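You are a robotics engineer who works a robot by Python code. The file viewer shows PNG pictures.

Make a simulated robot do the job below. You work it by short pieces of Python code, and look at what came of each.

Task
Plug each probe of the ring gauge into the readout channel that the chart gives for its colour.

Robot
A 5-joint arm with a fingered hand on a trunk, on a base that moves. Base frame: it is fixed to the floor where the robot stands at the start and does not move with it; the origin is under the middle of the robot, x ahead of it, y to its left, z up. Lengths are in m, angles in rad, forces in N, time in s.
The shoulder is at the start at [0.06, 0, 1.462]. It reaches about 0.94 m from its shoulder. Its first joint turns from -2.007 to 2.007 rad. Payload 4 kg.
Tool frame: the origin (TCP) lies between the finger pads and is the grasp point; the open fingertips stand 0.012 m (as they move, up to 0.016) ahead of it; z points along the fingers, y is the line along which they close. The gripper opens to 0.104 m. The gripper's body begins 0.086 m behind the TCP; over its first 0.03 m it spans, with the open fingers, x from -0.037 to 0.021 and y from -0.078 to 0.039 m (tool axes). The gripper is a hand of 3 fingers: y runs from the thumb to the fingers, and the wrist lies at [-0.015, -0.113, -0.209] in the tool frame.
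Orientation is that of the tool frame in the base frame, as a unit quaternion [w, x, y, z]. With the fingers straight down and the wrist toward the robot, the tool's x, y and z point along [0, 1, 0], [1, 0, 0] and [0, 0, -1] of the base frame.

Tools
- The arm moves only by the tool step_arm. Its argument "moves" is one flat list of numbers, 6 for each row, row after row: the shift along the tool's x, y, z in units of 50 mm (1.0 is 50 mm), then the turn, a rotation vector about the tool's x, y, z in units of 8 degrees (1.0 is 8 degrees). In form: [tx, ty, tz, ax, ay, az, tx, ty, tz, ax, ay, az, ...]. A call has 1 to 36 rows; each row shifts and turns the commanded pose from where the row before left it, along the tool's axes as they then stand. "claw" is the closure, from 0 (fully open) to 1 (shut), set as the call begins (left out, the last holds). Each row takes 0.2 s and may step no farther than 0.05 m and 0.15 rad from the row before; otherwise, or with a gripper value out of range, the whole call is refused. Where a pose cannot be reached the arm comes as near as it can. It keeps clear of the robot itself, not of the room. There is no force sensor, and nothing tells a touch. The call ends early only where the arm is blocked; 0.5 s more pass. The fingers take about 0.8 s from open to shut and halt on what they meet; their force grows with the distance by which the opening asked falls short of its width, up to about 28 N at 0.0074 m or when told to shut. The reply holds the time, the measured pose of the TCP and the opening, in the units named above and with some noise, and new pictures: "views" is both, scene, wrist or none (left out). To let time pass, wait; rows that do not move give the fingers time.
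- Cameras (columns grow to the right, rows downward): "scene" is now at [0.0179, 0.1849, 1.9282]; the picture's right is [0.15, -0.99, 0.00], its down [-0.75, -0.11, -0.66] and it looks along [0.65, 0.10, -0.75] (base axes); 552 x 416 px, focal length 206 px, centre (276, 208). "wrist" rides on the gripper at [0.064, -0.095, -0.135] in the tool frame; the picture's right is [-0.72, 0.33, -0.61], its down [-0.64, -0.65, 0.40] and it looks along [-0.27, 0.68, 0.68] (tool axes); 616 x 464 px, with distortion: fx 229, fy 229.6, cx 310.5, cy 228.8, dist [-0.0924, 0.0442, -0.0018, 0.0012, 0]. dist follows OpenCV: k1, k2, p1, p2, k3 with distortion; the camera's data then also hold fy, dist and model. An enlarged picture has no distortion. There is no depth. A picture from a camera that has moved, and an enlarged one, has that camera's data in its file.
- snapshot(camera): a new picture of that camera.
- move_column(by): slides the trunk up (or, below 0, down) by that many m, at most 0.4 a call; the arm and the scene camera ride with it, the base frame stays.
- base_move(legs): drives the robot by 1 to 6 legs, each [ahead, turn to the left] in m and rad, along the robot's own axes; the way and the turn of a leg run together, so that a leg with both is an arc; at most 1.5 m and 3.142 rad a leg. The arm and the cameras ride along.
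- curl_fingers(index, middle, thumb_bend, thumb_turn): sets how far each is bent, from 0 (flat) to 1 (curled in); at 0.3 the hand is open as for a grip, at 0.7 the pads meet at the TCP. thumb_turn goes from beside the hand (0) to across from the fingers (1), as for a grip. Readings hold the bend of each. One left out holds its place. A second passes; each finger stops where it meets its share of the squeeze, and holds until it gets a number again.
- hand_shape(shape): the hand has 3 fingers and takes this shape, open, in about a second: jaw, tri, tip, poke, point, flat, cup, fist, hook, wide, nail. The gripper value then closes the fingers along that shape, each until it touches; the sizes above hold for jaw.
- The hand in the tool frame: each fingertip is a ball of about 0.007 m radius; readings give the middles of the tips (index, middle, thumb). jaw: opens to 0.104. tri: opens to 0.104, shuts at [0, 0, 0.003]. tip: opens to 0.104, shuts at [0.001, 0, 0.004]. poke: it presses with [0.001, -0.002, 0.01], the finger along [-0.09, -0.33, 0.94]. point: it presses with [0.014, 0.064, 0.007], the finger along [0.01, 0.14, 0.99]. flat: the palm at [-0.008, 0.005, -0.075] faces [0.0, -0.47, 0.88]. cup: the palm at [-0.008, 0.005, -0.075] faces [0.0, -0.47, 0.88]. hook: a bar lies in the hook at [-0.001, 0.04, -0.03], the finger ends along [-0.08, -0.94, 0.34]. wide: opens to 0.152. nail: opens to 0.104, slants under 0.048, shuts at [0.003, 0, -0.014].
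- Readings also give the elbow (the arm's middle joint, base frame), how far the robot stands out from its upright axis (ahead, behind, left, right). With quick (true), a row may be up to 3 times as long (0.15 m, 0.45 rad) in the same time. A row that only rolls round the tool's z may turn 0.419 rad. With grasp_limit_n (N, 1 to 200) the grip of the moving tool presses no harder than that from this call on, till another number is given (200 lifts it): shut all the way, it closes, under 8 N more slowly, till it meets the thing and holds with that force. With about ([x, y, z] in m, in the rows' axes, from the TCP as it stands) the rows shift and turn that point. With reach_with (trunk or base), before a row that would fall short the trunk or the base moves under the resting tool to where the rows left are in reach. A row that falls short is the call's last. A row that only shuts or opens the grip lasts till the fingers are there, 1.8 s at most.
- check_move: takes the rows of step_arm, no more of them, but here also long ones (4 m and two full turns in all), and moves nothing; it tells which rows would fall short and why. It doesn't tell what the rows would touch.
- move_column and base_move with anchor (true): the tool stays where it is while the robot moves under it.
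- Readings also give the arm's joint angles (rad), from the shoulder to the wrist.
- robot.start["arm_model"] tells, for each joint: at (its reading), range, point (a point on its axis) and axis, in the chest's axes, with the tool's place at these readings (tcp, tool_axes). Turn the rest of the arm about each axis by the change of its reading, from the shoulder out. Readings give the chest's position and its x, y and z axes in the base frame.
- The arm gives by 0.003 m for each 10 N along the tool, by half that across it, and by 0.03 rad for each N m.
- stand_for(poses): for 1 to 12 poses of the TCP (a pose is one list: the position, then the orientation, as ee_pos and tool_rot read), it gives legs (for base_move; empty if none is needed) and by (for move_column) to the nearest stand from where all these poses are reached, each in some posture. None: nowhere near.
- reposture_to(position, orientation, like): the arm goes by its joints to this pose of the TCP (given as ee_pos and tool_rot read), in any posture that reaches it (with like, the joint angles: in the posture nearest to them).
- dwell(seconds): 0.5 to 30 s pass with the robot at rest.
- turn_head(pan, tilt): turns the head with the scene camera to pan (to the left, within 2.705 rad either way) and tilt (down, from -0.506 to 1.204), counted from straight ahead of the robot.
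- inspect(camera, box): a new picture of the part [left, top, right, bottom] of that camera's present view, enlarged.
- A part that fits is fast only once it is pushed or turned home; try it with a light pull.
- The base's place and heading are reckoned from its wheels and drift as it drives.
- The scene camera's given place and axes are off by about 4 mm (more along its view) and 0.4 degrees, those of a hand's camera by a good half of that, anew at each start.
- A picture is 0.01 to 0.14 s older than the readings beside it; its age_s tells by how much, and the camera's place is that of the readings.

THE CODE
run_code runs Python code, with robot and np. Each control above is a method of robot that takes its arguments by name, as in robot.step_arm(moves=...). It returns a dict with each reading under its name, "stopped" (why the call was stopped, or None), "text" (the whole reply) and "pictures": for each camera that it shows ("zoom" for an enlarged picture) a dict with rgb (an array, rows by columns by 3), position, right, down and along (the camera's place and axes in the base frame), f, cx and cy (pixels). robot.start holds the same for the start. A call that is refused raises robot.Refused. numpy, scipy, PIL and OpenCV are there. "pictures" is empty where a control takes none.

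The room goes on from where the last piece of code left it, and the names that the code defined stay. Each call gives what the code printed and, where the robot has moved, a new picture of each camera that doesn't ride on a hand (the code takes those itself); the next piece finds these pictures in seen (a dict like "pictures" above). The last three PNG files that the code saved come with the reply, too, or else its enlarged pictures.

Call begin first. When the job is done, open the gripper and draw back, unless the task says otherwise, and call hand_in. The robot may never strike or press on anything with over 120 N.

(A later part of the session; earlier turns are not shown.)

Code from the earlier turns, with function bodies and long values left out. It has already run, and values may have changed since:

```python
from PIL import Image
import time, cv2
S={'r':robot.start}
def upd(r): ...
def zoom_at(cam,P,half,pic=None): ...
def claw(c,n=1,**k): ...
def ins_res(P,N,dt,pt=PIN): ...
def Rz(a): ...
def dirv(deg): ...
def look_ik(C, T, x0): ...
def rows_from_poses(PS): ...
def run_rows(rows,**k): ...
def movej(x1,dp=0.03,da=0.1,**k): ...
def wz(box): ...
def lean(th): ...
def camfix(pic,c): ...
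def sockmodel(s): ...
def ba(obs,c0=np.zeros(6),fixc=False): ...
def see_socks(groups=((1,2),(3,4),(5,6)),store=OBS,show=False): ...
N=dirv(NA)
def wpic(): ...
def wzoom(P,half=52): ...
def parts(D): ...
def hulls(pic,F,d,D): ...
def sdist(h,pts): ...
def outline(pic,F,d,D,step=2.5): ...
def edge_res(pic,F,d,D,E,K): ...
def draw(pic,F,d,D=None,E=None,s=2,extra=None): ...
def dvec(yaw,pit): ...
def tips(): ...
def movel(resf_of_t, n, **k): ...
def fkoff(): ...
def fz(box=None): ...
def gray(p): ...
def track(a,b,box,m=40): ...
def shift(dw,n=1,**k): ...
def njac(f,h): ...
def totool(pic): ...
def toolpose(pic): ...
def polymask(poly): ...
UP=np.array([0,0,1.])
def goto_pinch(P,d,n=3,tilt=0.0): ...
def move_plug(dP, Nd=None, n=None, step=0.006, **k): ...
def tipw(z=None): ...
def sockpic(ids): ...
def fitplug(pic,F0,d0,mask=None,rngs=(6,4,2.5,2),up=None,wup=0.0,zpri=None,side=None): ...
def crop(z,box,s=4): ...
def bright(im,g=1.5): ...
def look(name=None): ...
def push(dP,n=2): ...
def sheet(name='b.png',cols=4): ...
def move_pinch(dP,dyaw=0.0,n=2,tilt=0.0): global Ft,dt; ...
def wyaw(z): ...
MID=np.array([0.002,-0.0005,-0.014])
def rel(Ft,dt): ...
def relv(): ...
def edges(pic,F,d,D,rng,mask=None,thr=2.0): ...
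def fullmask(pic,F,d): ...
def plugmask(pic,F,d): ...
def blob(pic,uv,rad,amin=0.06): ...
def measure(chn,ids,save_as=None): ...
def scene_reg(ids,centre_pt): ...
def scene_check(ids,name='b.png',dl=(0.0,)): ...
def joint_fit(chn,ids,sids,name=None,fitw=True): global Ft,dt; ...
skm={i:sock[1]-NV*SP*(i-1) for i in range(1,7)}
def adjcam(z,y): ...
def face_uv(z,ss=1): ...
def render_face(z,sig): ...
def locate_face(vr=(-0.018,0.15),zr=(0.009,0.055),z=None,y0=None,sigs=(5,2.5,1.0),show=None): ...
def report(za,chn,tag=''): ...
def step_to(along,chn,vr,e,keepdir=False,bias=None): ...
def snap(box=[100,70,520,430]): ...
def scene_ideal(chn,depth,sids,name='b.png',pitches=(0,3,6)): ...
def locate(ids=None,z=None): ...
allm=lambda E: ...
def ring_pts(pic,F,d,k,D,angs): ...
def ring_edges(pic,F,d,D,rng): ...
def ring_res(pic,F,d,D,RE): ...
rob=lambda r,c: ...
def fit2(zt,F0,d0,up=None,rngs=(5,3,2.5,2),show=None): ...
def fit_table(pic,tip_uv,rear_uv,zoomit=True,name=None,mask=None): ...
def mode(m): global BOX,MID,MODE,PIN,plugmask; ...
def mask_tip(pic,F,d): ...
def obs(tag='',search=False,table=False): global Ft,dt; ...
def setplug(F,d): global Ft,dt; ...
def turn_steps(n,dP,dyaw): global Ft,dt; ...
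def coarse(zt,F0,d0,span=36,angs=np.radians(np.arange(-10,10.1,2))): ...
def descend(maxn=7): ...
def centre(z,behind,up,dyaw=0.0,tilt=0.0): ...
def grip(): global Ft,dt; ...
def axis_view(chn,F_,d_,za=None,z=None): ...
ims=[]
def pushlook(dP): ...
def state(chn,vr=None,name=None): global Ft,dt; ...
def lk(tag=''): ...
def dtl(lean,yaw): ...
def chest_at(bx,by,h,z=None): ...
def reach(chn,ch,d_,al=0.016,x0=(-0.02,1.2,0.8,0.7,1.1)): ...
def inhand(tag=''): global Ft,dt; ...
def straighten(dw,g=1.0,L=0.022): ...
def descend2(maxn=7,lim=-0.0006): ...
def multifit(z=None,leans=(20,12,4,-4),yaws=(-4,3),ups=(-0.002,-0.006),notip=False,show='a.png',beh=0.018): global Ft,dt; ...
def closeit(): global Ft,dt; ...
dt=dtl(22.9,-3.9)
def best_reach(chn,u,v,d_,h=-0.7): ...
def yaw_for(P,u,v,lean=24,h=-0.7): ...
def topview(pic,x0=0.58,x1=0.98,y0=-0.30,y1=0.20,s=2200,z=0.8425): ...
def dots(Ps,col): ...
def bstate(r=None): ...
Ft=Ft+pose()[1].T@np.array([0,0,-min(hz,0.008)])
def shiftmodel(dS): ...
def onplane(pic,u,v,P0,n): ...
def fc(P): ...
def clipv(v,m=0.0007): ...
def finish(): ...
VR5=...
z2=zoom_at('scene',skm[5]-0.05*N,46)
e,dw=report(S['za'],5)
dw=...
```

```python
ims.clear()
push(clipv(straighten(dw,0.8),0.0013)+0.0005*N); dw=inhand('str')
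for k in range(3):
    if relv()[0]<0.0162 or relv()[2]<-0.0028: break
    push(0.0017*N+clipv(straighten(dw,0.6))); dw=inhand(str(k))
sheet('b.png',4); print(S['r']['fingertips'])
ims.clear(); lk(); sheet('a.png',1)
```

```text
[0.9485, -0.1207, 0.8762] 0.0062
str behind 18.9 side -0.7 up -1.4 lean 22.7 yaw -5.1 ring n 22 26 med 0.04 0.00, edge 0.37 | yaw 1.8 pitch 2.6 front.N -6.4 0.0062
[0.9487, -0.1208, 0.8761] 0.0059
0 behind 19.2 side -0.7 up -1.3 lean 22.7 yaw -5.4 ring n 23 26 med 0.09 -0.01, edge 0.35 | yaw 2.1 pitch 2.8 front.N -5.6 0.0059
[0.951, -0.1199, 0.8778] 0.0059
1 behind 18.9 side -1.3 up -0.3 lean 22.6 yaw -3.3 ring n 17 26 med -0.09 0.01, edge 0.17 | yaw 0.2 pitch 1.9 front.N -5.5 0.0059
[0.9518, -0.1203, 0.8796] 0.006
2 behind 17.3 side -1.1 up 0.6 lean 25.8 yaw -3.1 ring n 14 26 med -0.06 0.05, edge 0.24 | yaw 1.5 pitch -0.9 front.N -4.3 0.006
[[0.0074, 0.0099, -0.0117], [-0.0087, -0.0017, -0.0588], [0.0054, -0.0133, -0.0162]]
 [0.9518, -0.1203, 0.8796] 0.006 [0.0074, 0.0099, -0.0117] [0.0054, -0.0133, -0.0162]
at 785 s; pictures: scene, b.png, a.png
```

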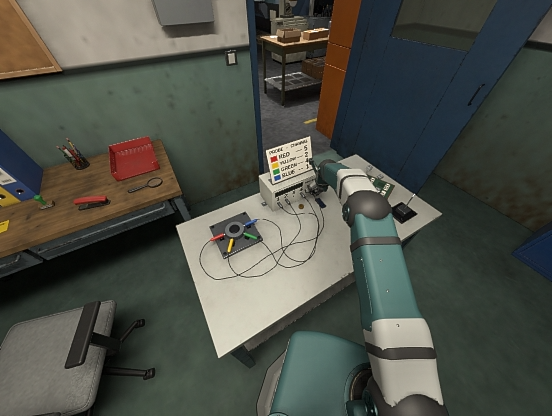

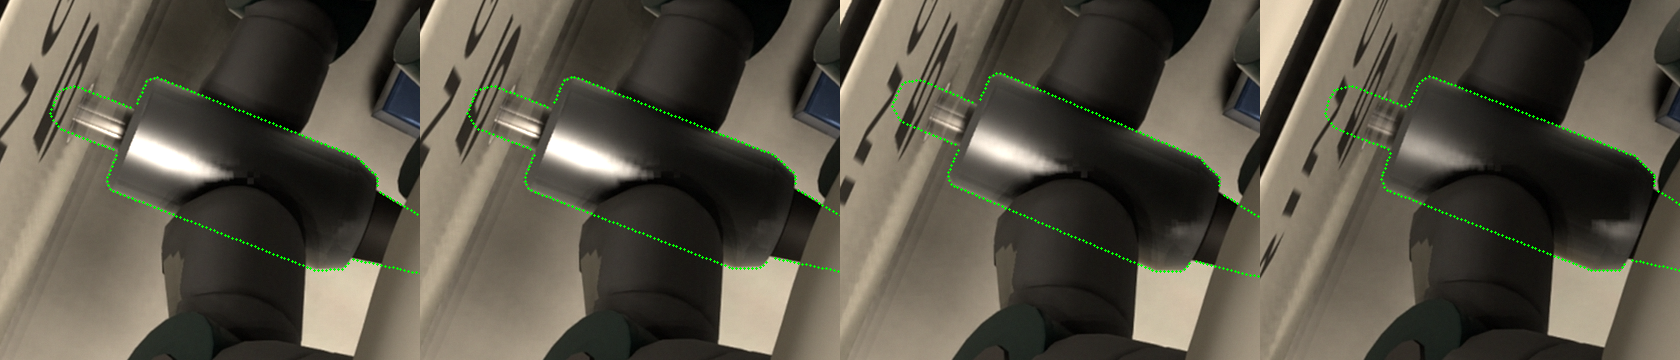

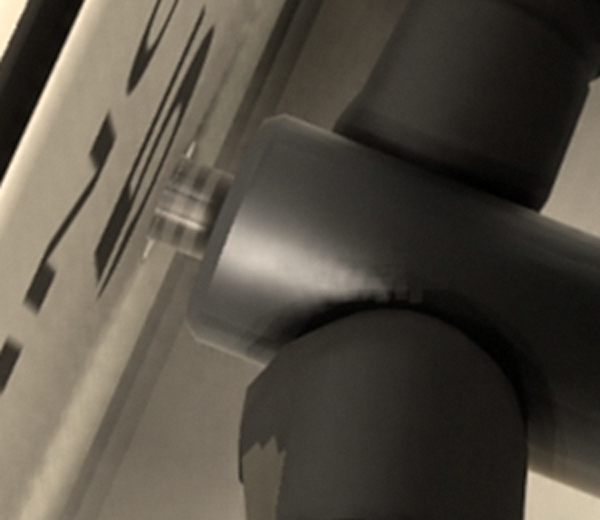

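```python
ims.clear()
claw(1.0,2,grasp_limit_n=22); upd(robot.dwell(seconds=0.5)); dw=inhand('22N'); ims.clear(); snap()
push(0.0018*N+clipv(straighten(dw,0.4),0.0004)); snap()
push(0.0018*N); snap()
push(0.0015*N); snap()
sheet('b.png',2); print(S['r']['fingertips'])
```

```text
22N behind 16.0 side -0.2 up -1.9 lean 27.4 yaw 2.7 ring n 16 8 med 0.12 -0.37, edge 0.29 | yaw -2.4 pitch -5.0 front.N -4.3 0.0059
[0.9528, -0.1193, 0.8788] 0.0059
[0.9539, -0.118, 0.8798] 0.0058
[0.9558, -0.1195, 0.878] 0.0058
[[0.0029, 0.0093, -0.0137], [-0.0093, -0.0022, -0.0576], [0.003, -0.0127, -0.0165]]
at 790 s; pictures: scene, b.png
```

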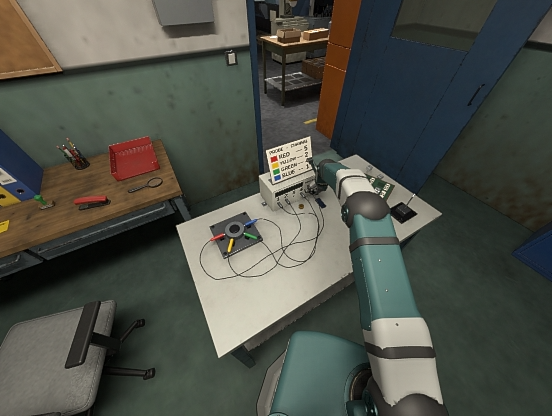

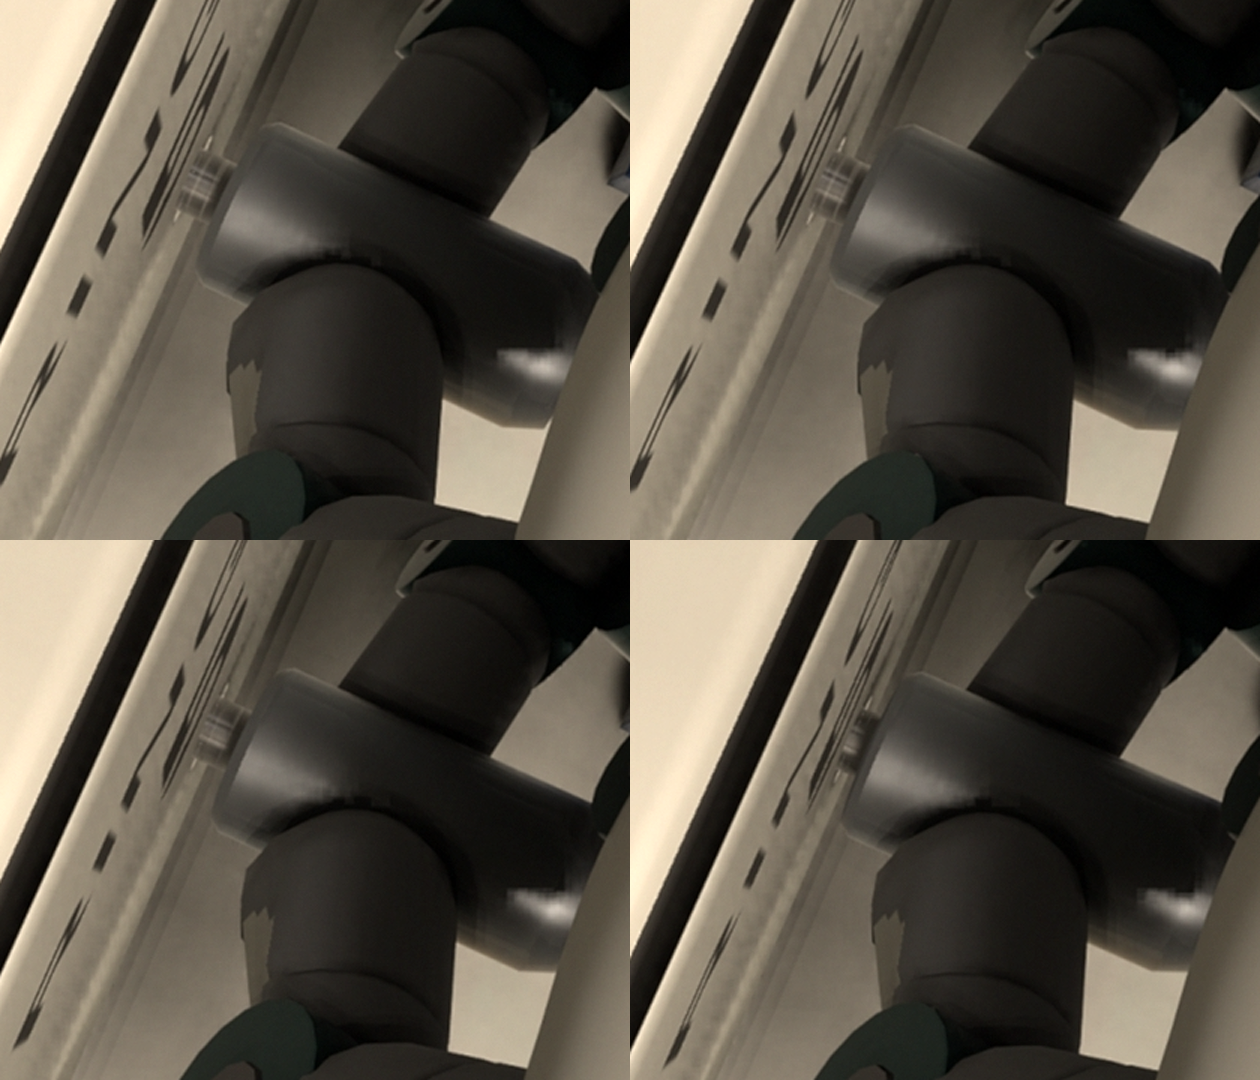

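```python
ims.clear()
push(-0.001*UP+0.0005*N); lk()
push(0.0015*N); lk()
push(0.001*N); lk()
sheet('b.png',3)
```

```text
[0.956, -0.1195, 0.8779] 0.0059
 [0.956, -0.1195, 0.8779] 0.0059 [0.0029, 0.0093, -0.0137] [0.003, -0.0127, -0.0165]
[0.9601, -0.1196, 0.8785] 0.0058
 [0.9601, -0.1196, 0.8785] 0.0058 [0.0029, 0.0093, -0.0137] [0.0016, -0.013, -0.0161]
[0.9598, -0.1191, 0.8784] 0.0058
 [0.9598, -0.1191, 0.8784] 0.0058 [0.0029, 0.0093, -0.0137] [0.0016, -0.013, -0.0161]
at 793 s; pictures: scene, b.png
```

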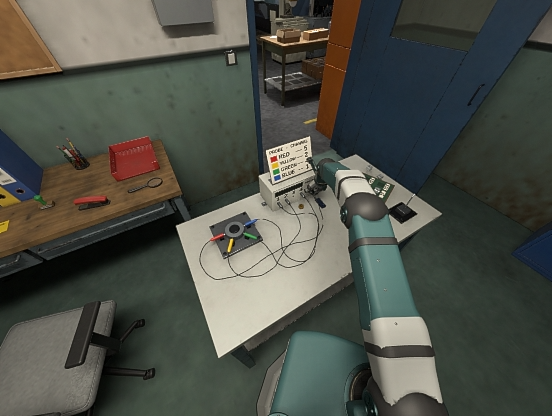

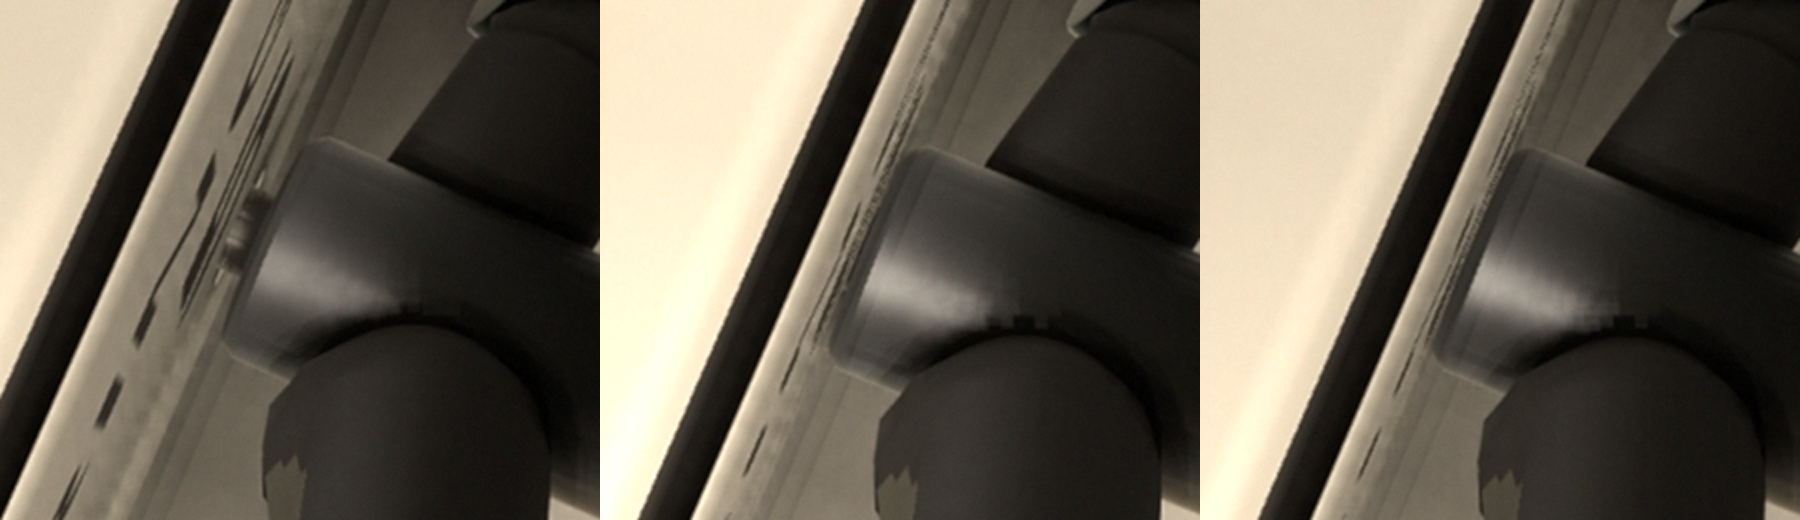

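```python
ims.clear()
dt=dtl(24.5,-1); Ft=MID+0.0145*dt+[0,-0.001,0.001]
finish()
sheet('b.png',3)
w=wpic(); Image.fromarray(cv2.resize(w['rgb'],None,fx=2,fy=2,interpolation=cv2.INTER_CUBIC)).save('c.png')
z=wzoom(0.5*(skm[4]+skm[5])-0.015*N,52); Image.fromarray(cv2.resize(bright(z['rgb'],1.3),None,fx=2,fy=2,interpolation=cv2.INTER_CUBIC)).save('a.png')
```

```text
[0.9581, -0.1195, 0.8779] 0.0056
unload [0.9581, -0.1195, 0.8779] 0.0056 [0.0029, 0.0093, -0.0137] [0.0022, -0.013, -0.0146]
weak [0.9581, -0.1198, 0.8782] 0.0064 [0.0044, 0.0102, -0.0137] [0.0039, -0.0139, -0.0145]
[0.9566, -0.1188, 0.8772] 0.0065
pull [0.9566, -0.1188, 0.8772] 0.0065 [0.0044, 0.0102, -0.0137] [0.0039, -0.0139, -0.0145]
[0.9545, -0.12, 0.8777] 0.0064
pull2 [0.9545, -0.12, 0.8777] 0.0064 [0.0044, 0.0102, -0.0137] [0.0039, -0.0139, -0.0145]
open [0.9519, -0.1197, 0.8784] 0.0252 [0.0029, 0.0202, -0.0124] [0.0016, -0.0211, -0.0139]
up [0.943, -0.1255, 0.8997] 0.0252 [0.0029, 0.0202, -0.0124] [0.0016, -0.0211, -0.0139]
at 805 s; pictures: scene, b.png, c.png, a.png
```

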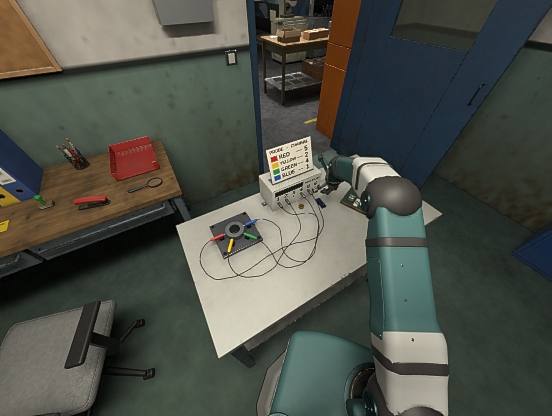

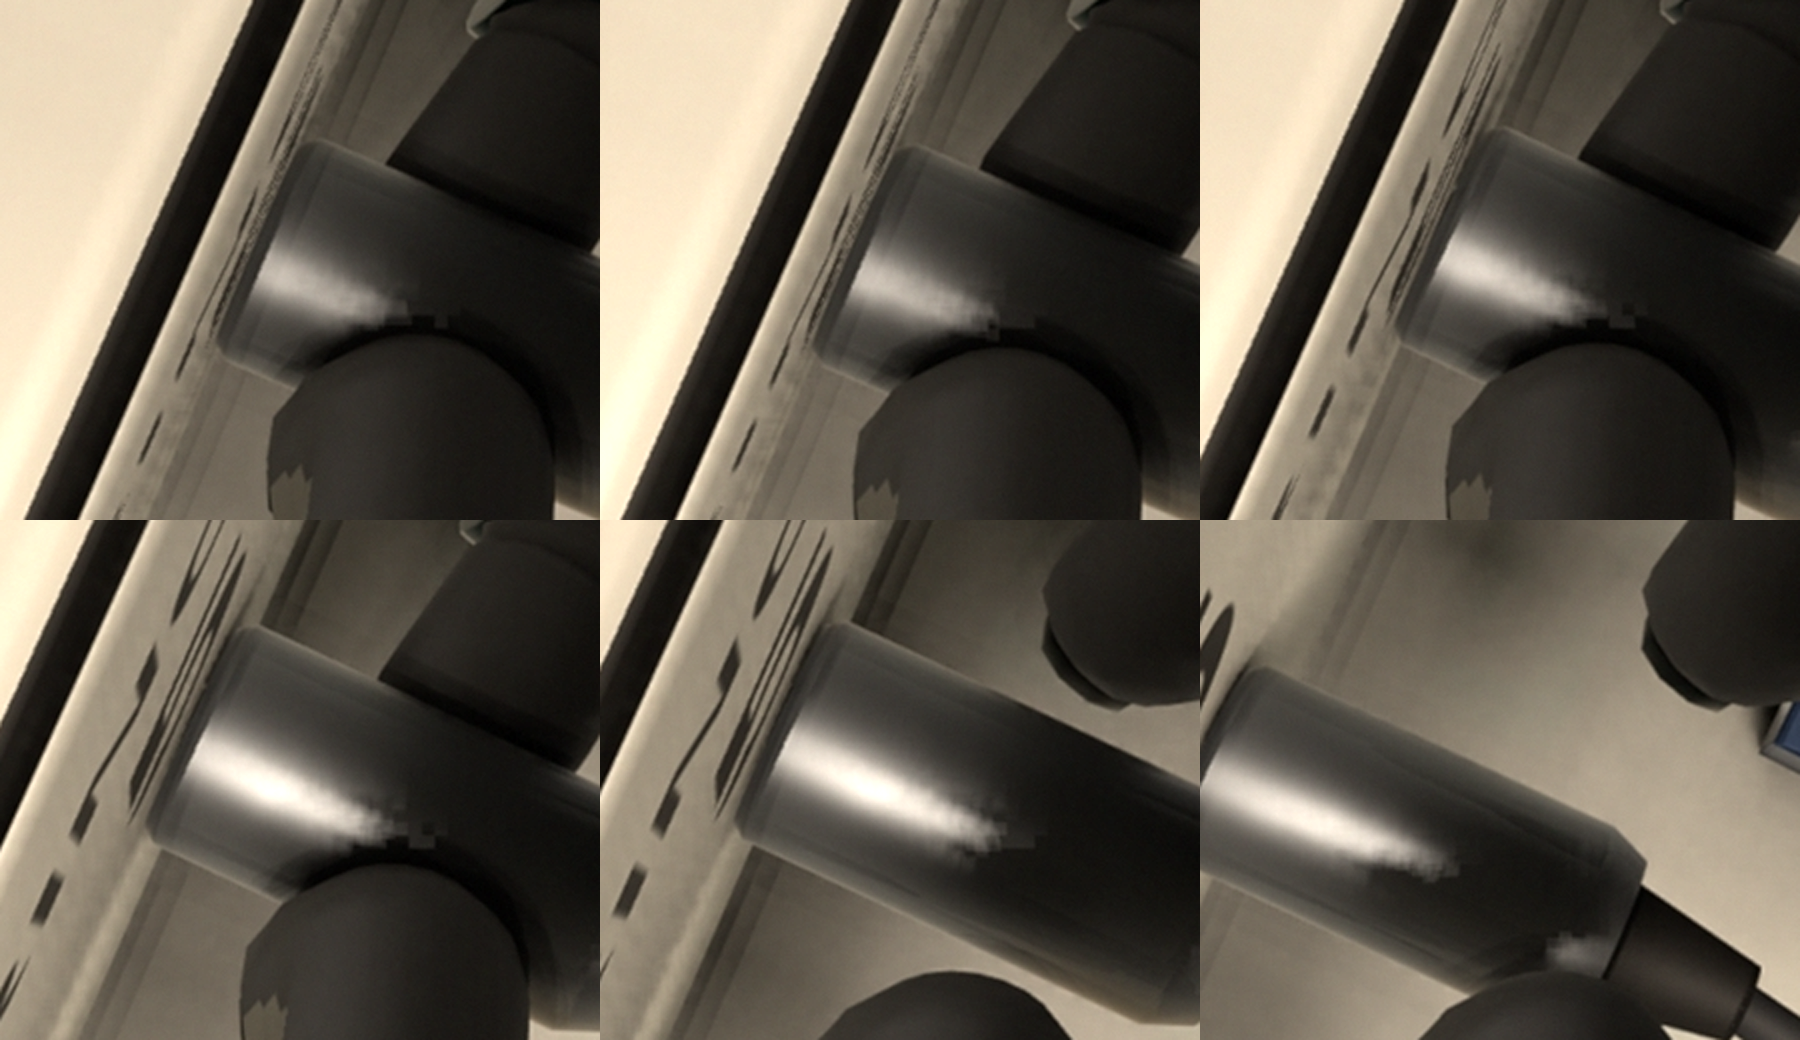

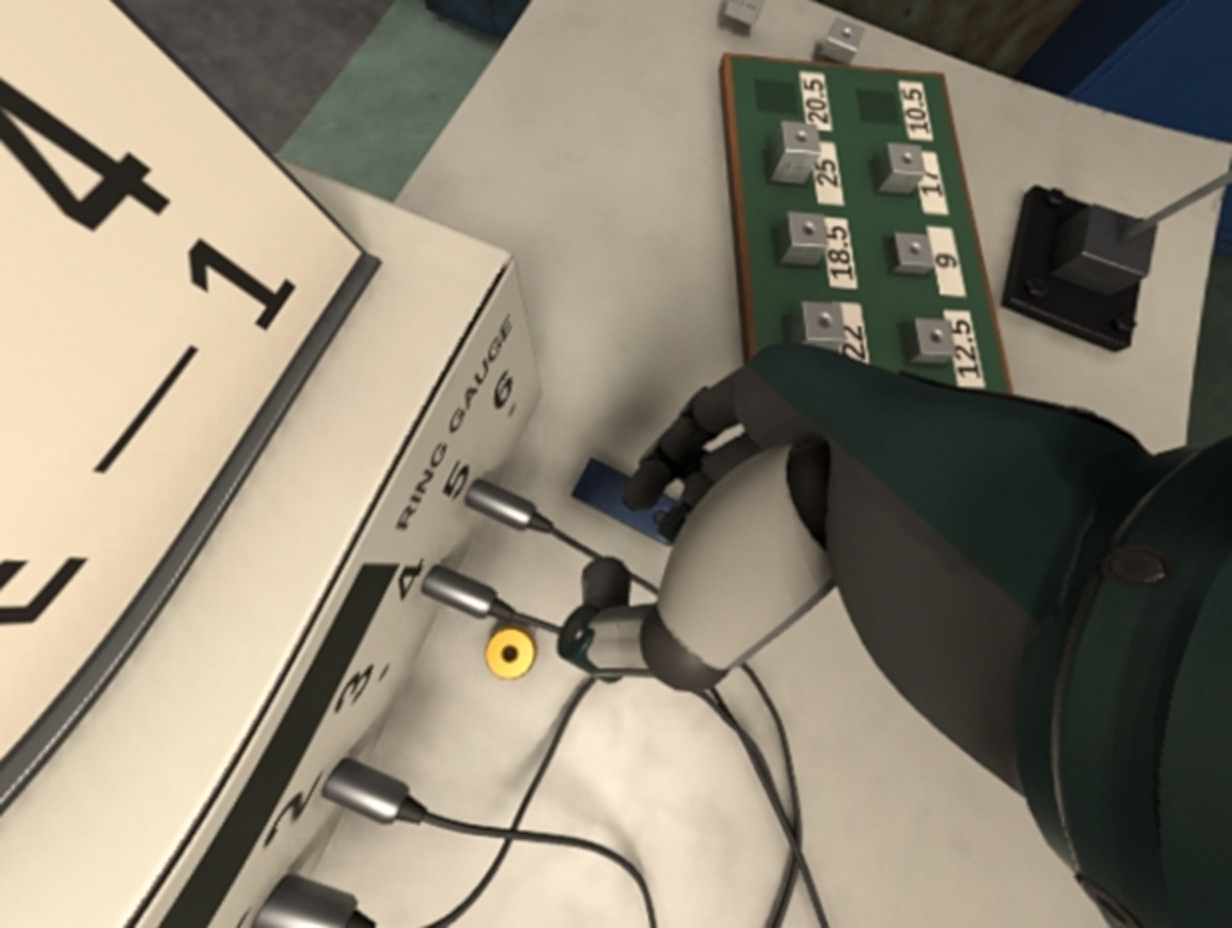

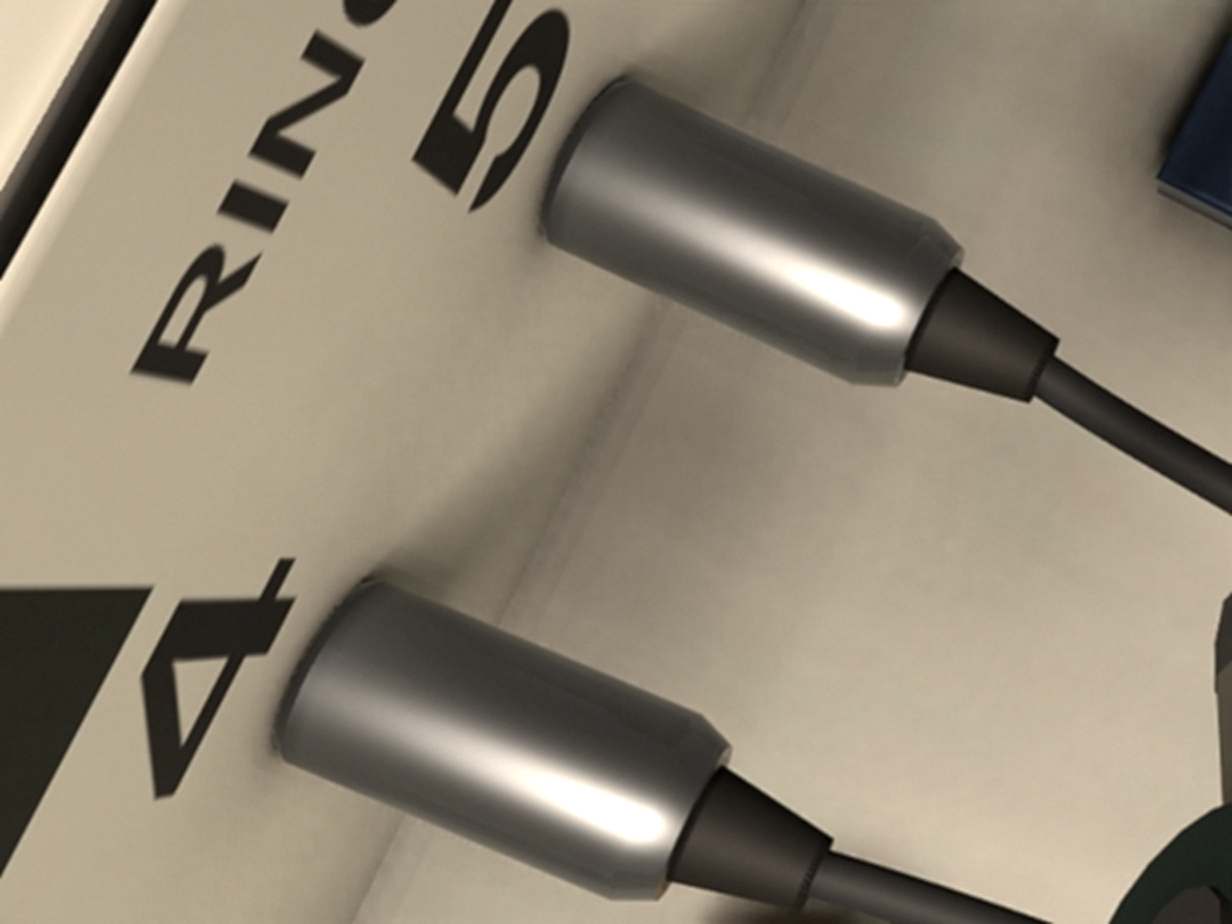

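```python
ims.clear()
T,dw=tipw(fz())
for chs,tgt in (((5,4),skm[5]),((2,1),skm[2])):
    T,dw=tipw(fz())
    move_plug(tgt-0.035*N+0.048*UP-T,None,step=0.015); move_plug(0.026*N,None,step=0.01); upd(robot.dwell(seconds=0.5))
    for c_ in chs:
        z=wzoom(skm[c_]-0.004*N,40); ims.append(bright(z['rgb'],1.5)); print(c_,fc(z['position']))
    move_plug(-0.026*N,None,step=0.01)
n_=min(i.shape[0] for i in ims); m_=min(i.shape[1] for i in ims); ims[:]=[i[:n_,:m_] for i in ims]
sheet('b.png',2)
```

```text
5 (np.float64(-19.2), np.float64(153.3), np.float64(1.0981))
4 (np.float64(-19.2), np.float64(153.3), np.float64(1.0981))
2 (np.float64(-21.8), np.float64(37.9), np.float64(1.0999))
1 (np.float64(-21.8), np.float64(37.9), np.float64(1.0999))
at 812 s; pictures: scene, b.png
```

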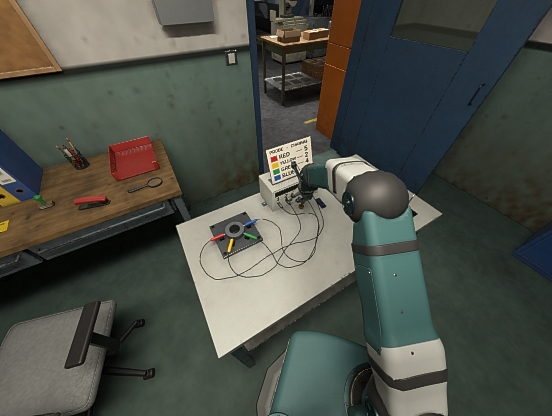

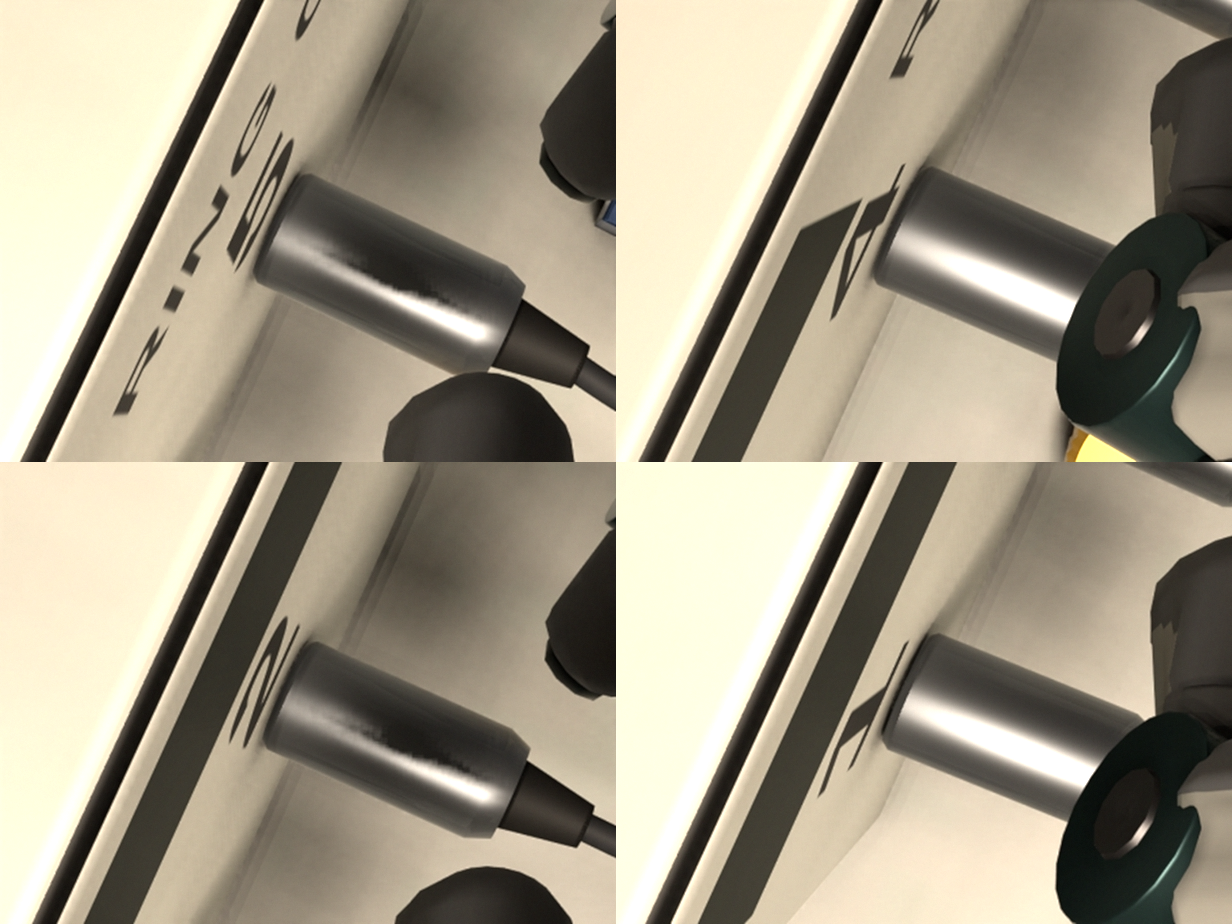

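```python
move_plug(-0.06*N+0.06*UP,None,step=0.02)
b=bstate(); B=np.r_[b[:2],0]; az=np.radians(-32)
goto_pinch(B+0.50*np.array([np.cos(az),np.sin(az),0])+1.08*UP,dirv(30),n=12,tilt=1.5)
claw(0.0,5,grasp_limit_n=200); upd(robot.dwell(seconds=3.0)); print(S['r']['ee_pos'],S['r']['gripper_width'])
z2=zoom_at('scene',np.array([0.80,0.08,0.86]),75); Image.fromarray(cv2.resize(z2['rgb'],None,fx=3,fy=3,interpolation=cv2.INTER_CUBIC)).save('a.png')
now=robot.snapshot(camera='scene')['pictures']['scene']; st=robot.start['pictures']['scene']
kw=dict(x0=0.45,x1=1.20,y0=-0.70,y1=0.50,s=750)
Image.fromarray(np.hstack([topview(st,**kw),topview(now,**kw)])).save('b.png')
```

```text
base u 0.234 v 0.138 head(table) -50.6 [0.84, -0.0082, 0.9857] [-0.47  0.55  0.    1.68  0.    0.57  1.44] None
Traceback (most recent call last):
  File "code170", line 3, in <module>
    goto_pinch(B+0.50*np.array([np.cos(az),np.sin(az),0])+1.08*UP,dirv(30),n=12,tilt=1.5)
    ~~~~~~~~~~^^^^^^^^^^^^^^^^^^^^^^^^^^^^^^^^^^^^^^^^^^^^^^^^^^^^^^^^^^^^^^^^^^^^^^^^^^^
  File "code38", line 14, in goto_pinch
    return movel(rf,n)
  File "code24", line 11, in movel
    return run_rows(rows_from_poses(PS),**k)
  File "code15", line 11, in run_rows
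    r=upd(robot.step_arm(moves=[float(v) for v in np.array(rows[i:i+36]).ravel()],**k))
          ~~~~~~~~~~~~~~^^^^^^^^^^^^^^^^^^^^^^^^^^^^^^^^^^^^^^^^^^^^^^^^^^^^^^^^^^^^^^
Refused: row 1 steps farther than a row can; nothing moved
at 814 s; pictures: scene
```

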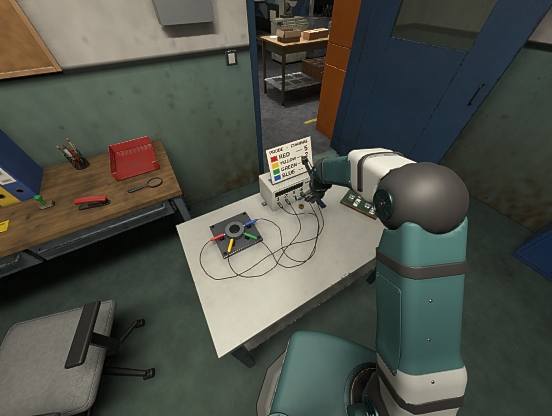

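```python
movej([-0.2,0.0,2.3,0.1,0.7])
claw(0.0,5,grasp_limit_n=200); upd(robot.dwell(seconds=3.0)); print(S['r']['ee_pos'],S['r']['gripper_width'])
z2=zoom_at('scene',np.array([0.80,0.08,0.86]),75); Image.fromarray(cv2.resize(z2['rgb'],None,fx=3,fy=3,interpolation=cv2.INTER_CUBIC)).save('a.png')
now=robot.snapshot(camera='scene')['pictures']['scene']; st=robot.start['pictures']['scene']
kw=dict(x0=0.45,x1=1.20,y0=-0.70,y1=0.50,s=750)
Image.fromarray(np.hstack([topview(st,**kw),topview(now,**kw)])).save('b.png')
```

```text
movej n 8 zmin 0.986 qerr [-0.002  0.003 -0.003 -0.001  0.003]
[0.6754, -0.0944, 1.0683] 0.0999
at 821 s; pictures: scene, a.png, b.png
```

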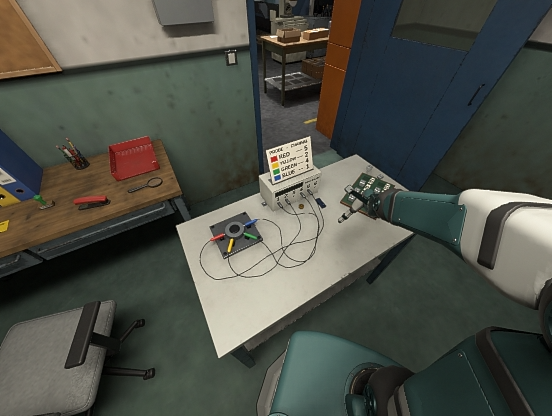

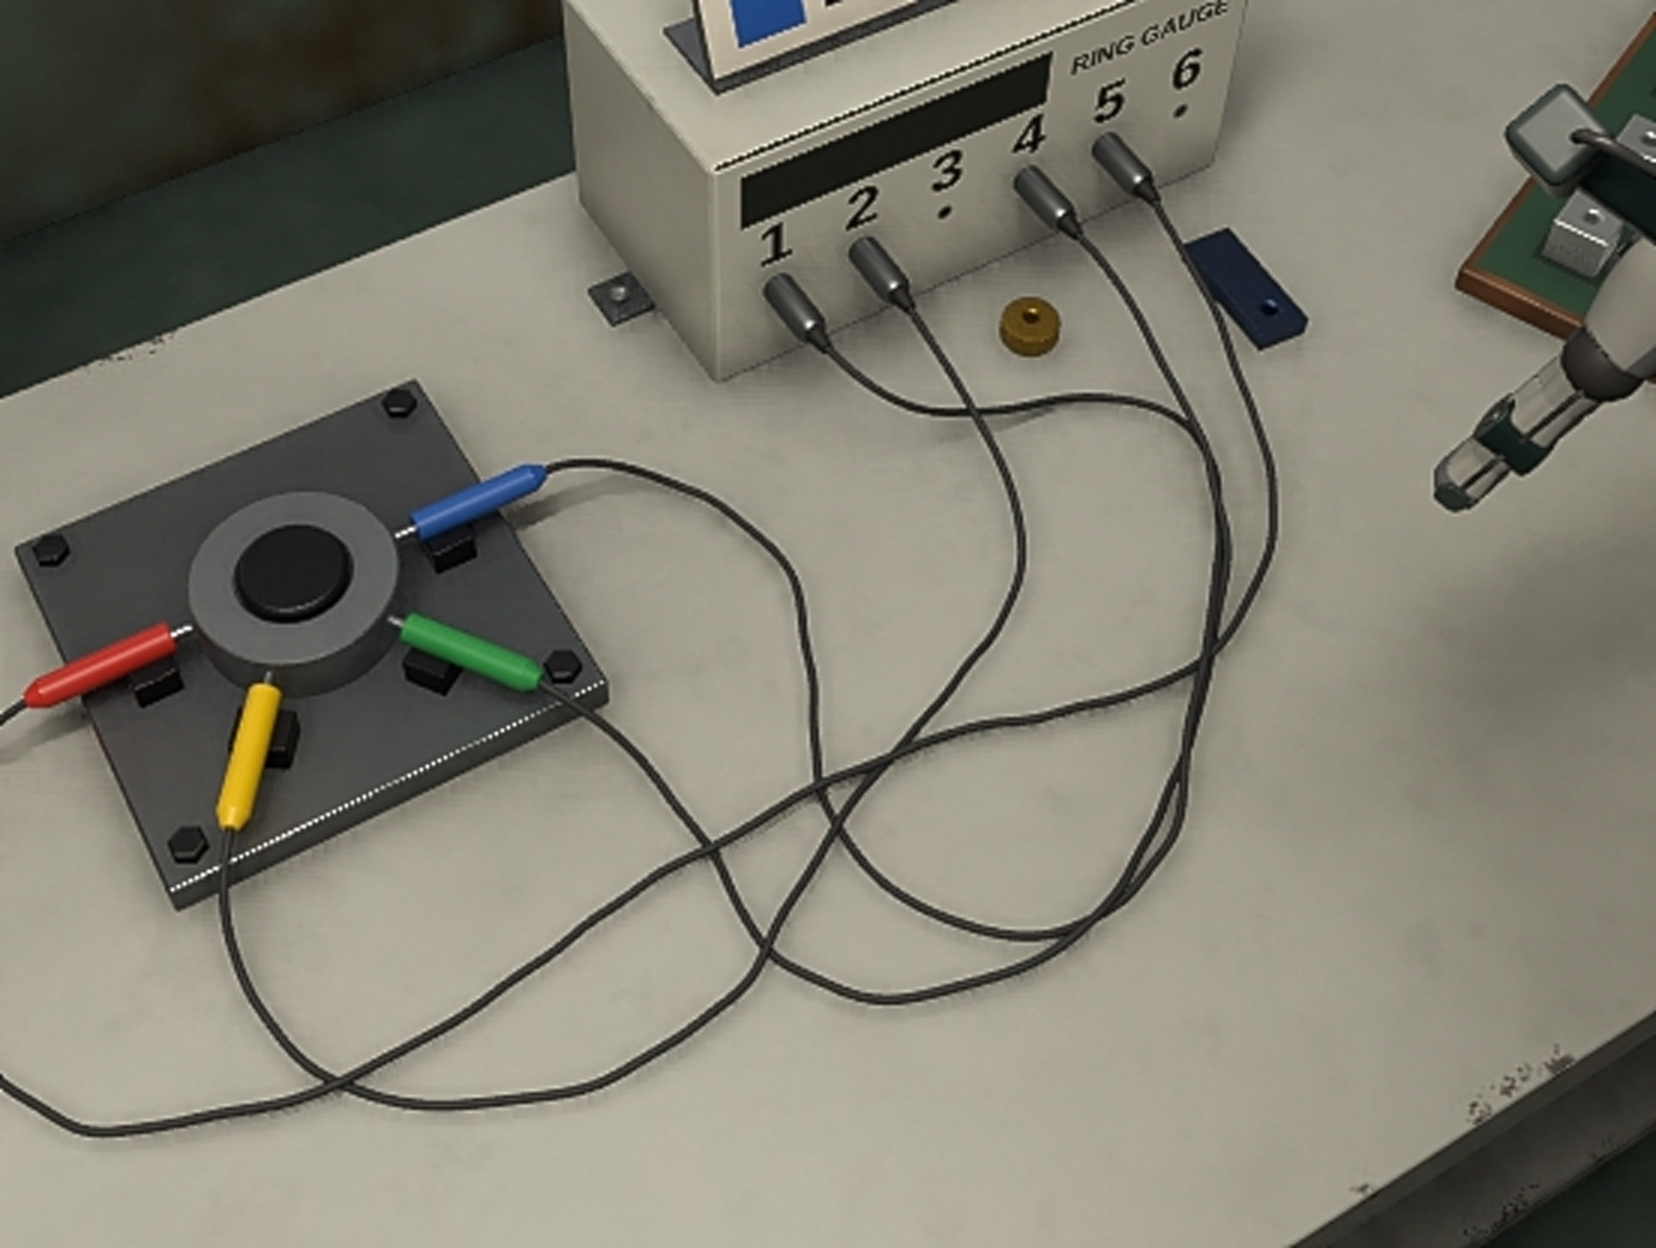

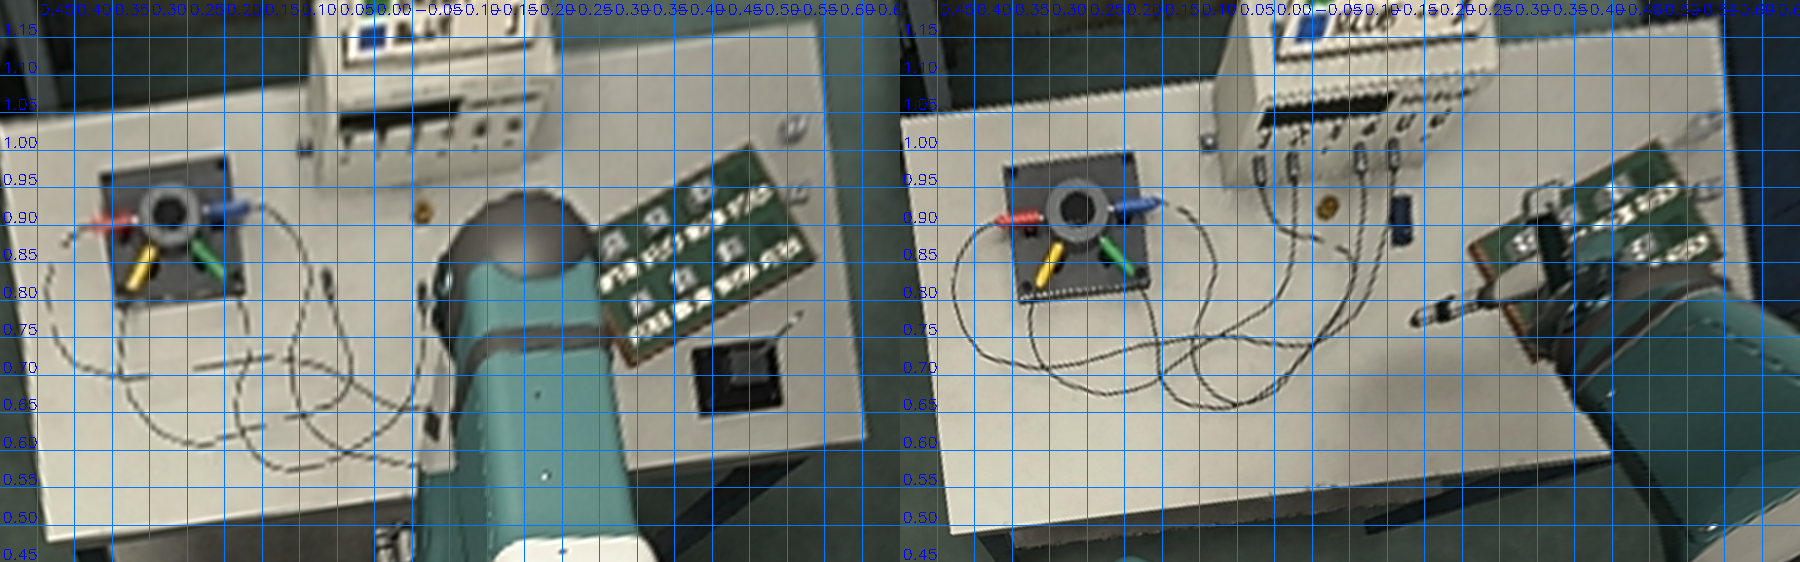

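Request:
hand_in()

```text
Handed in.
```

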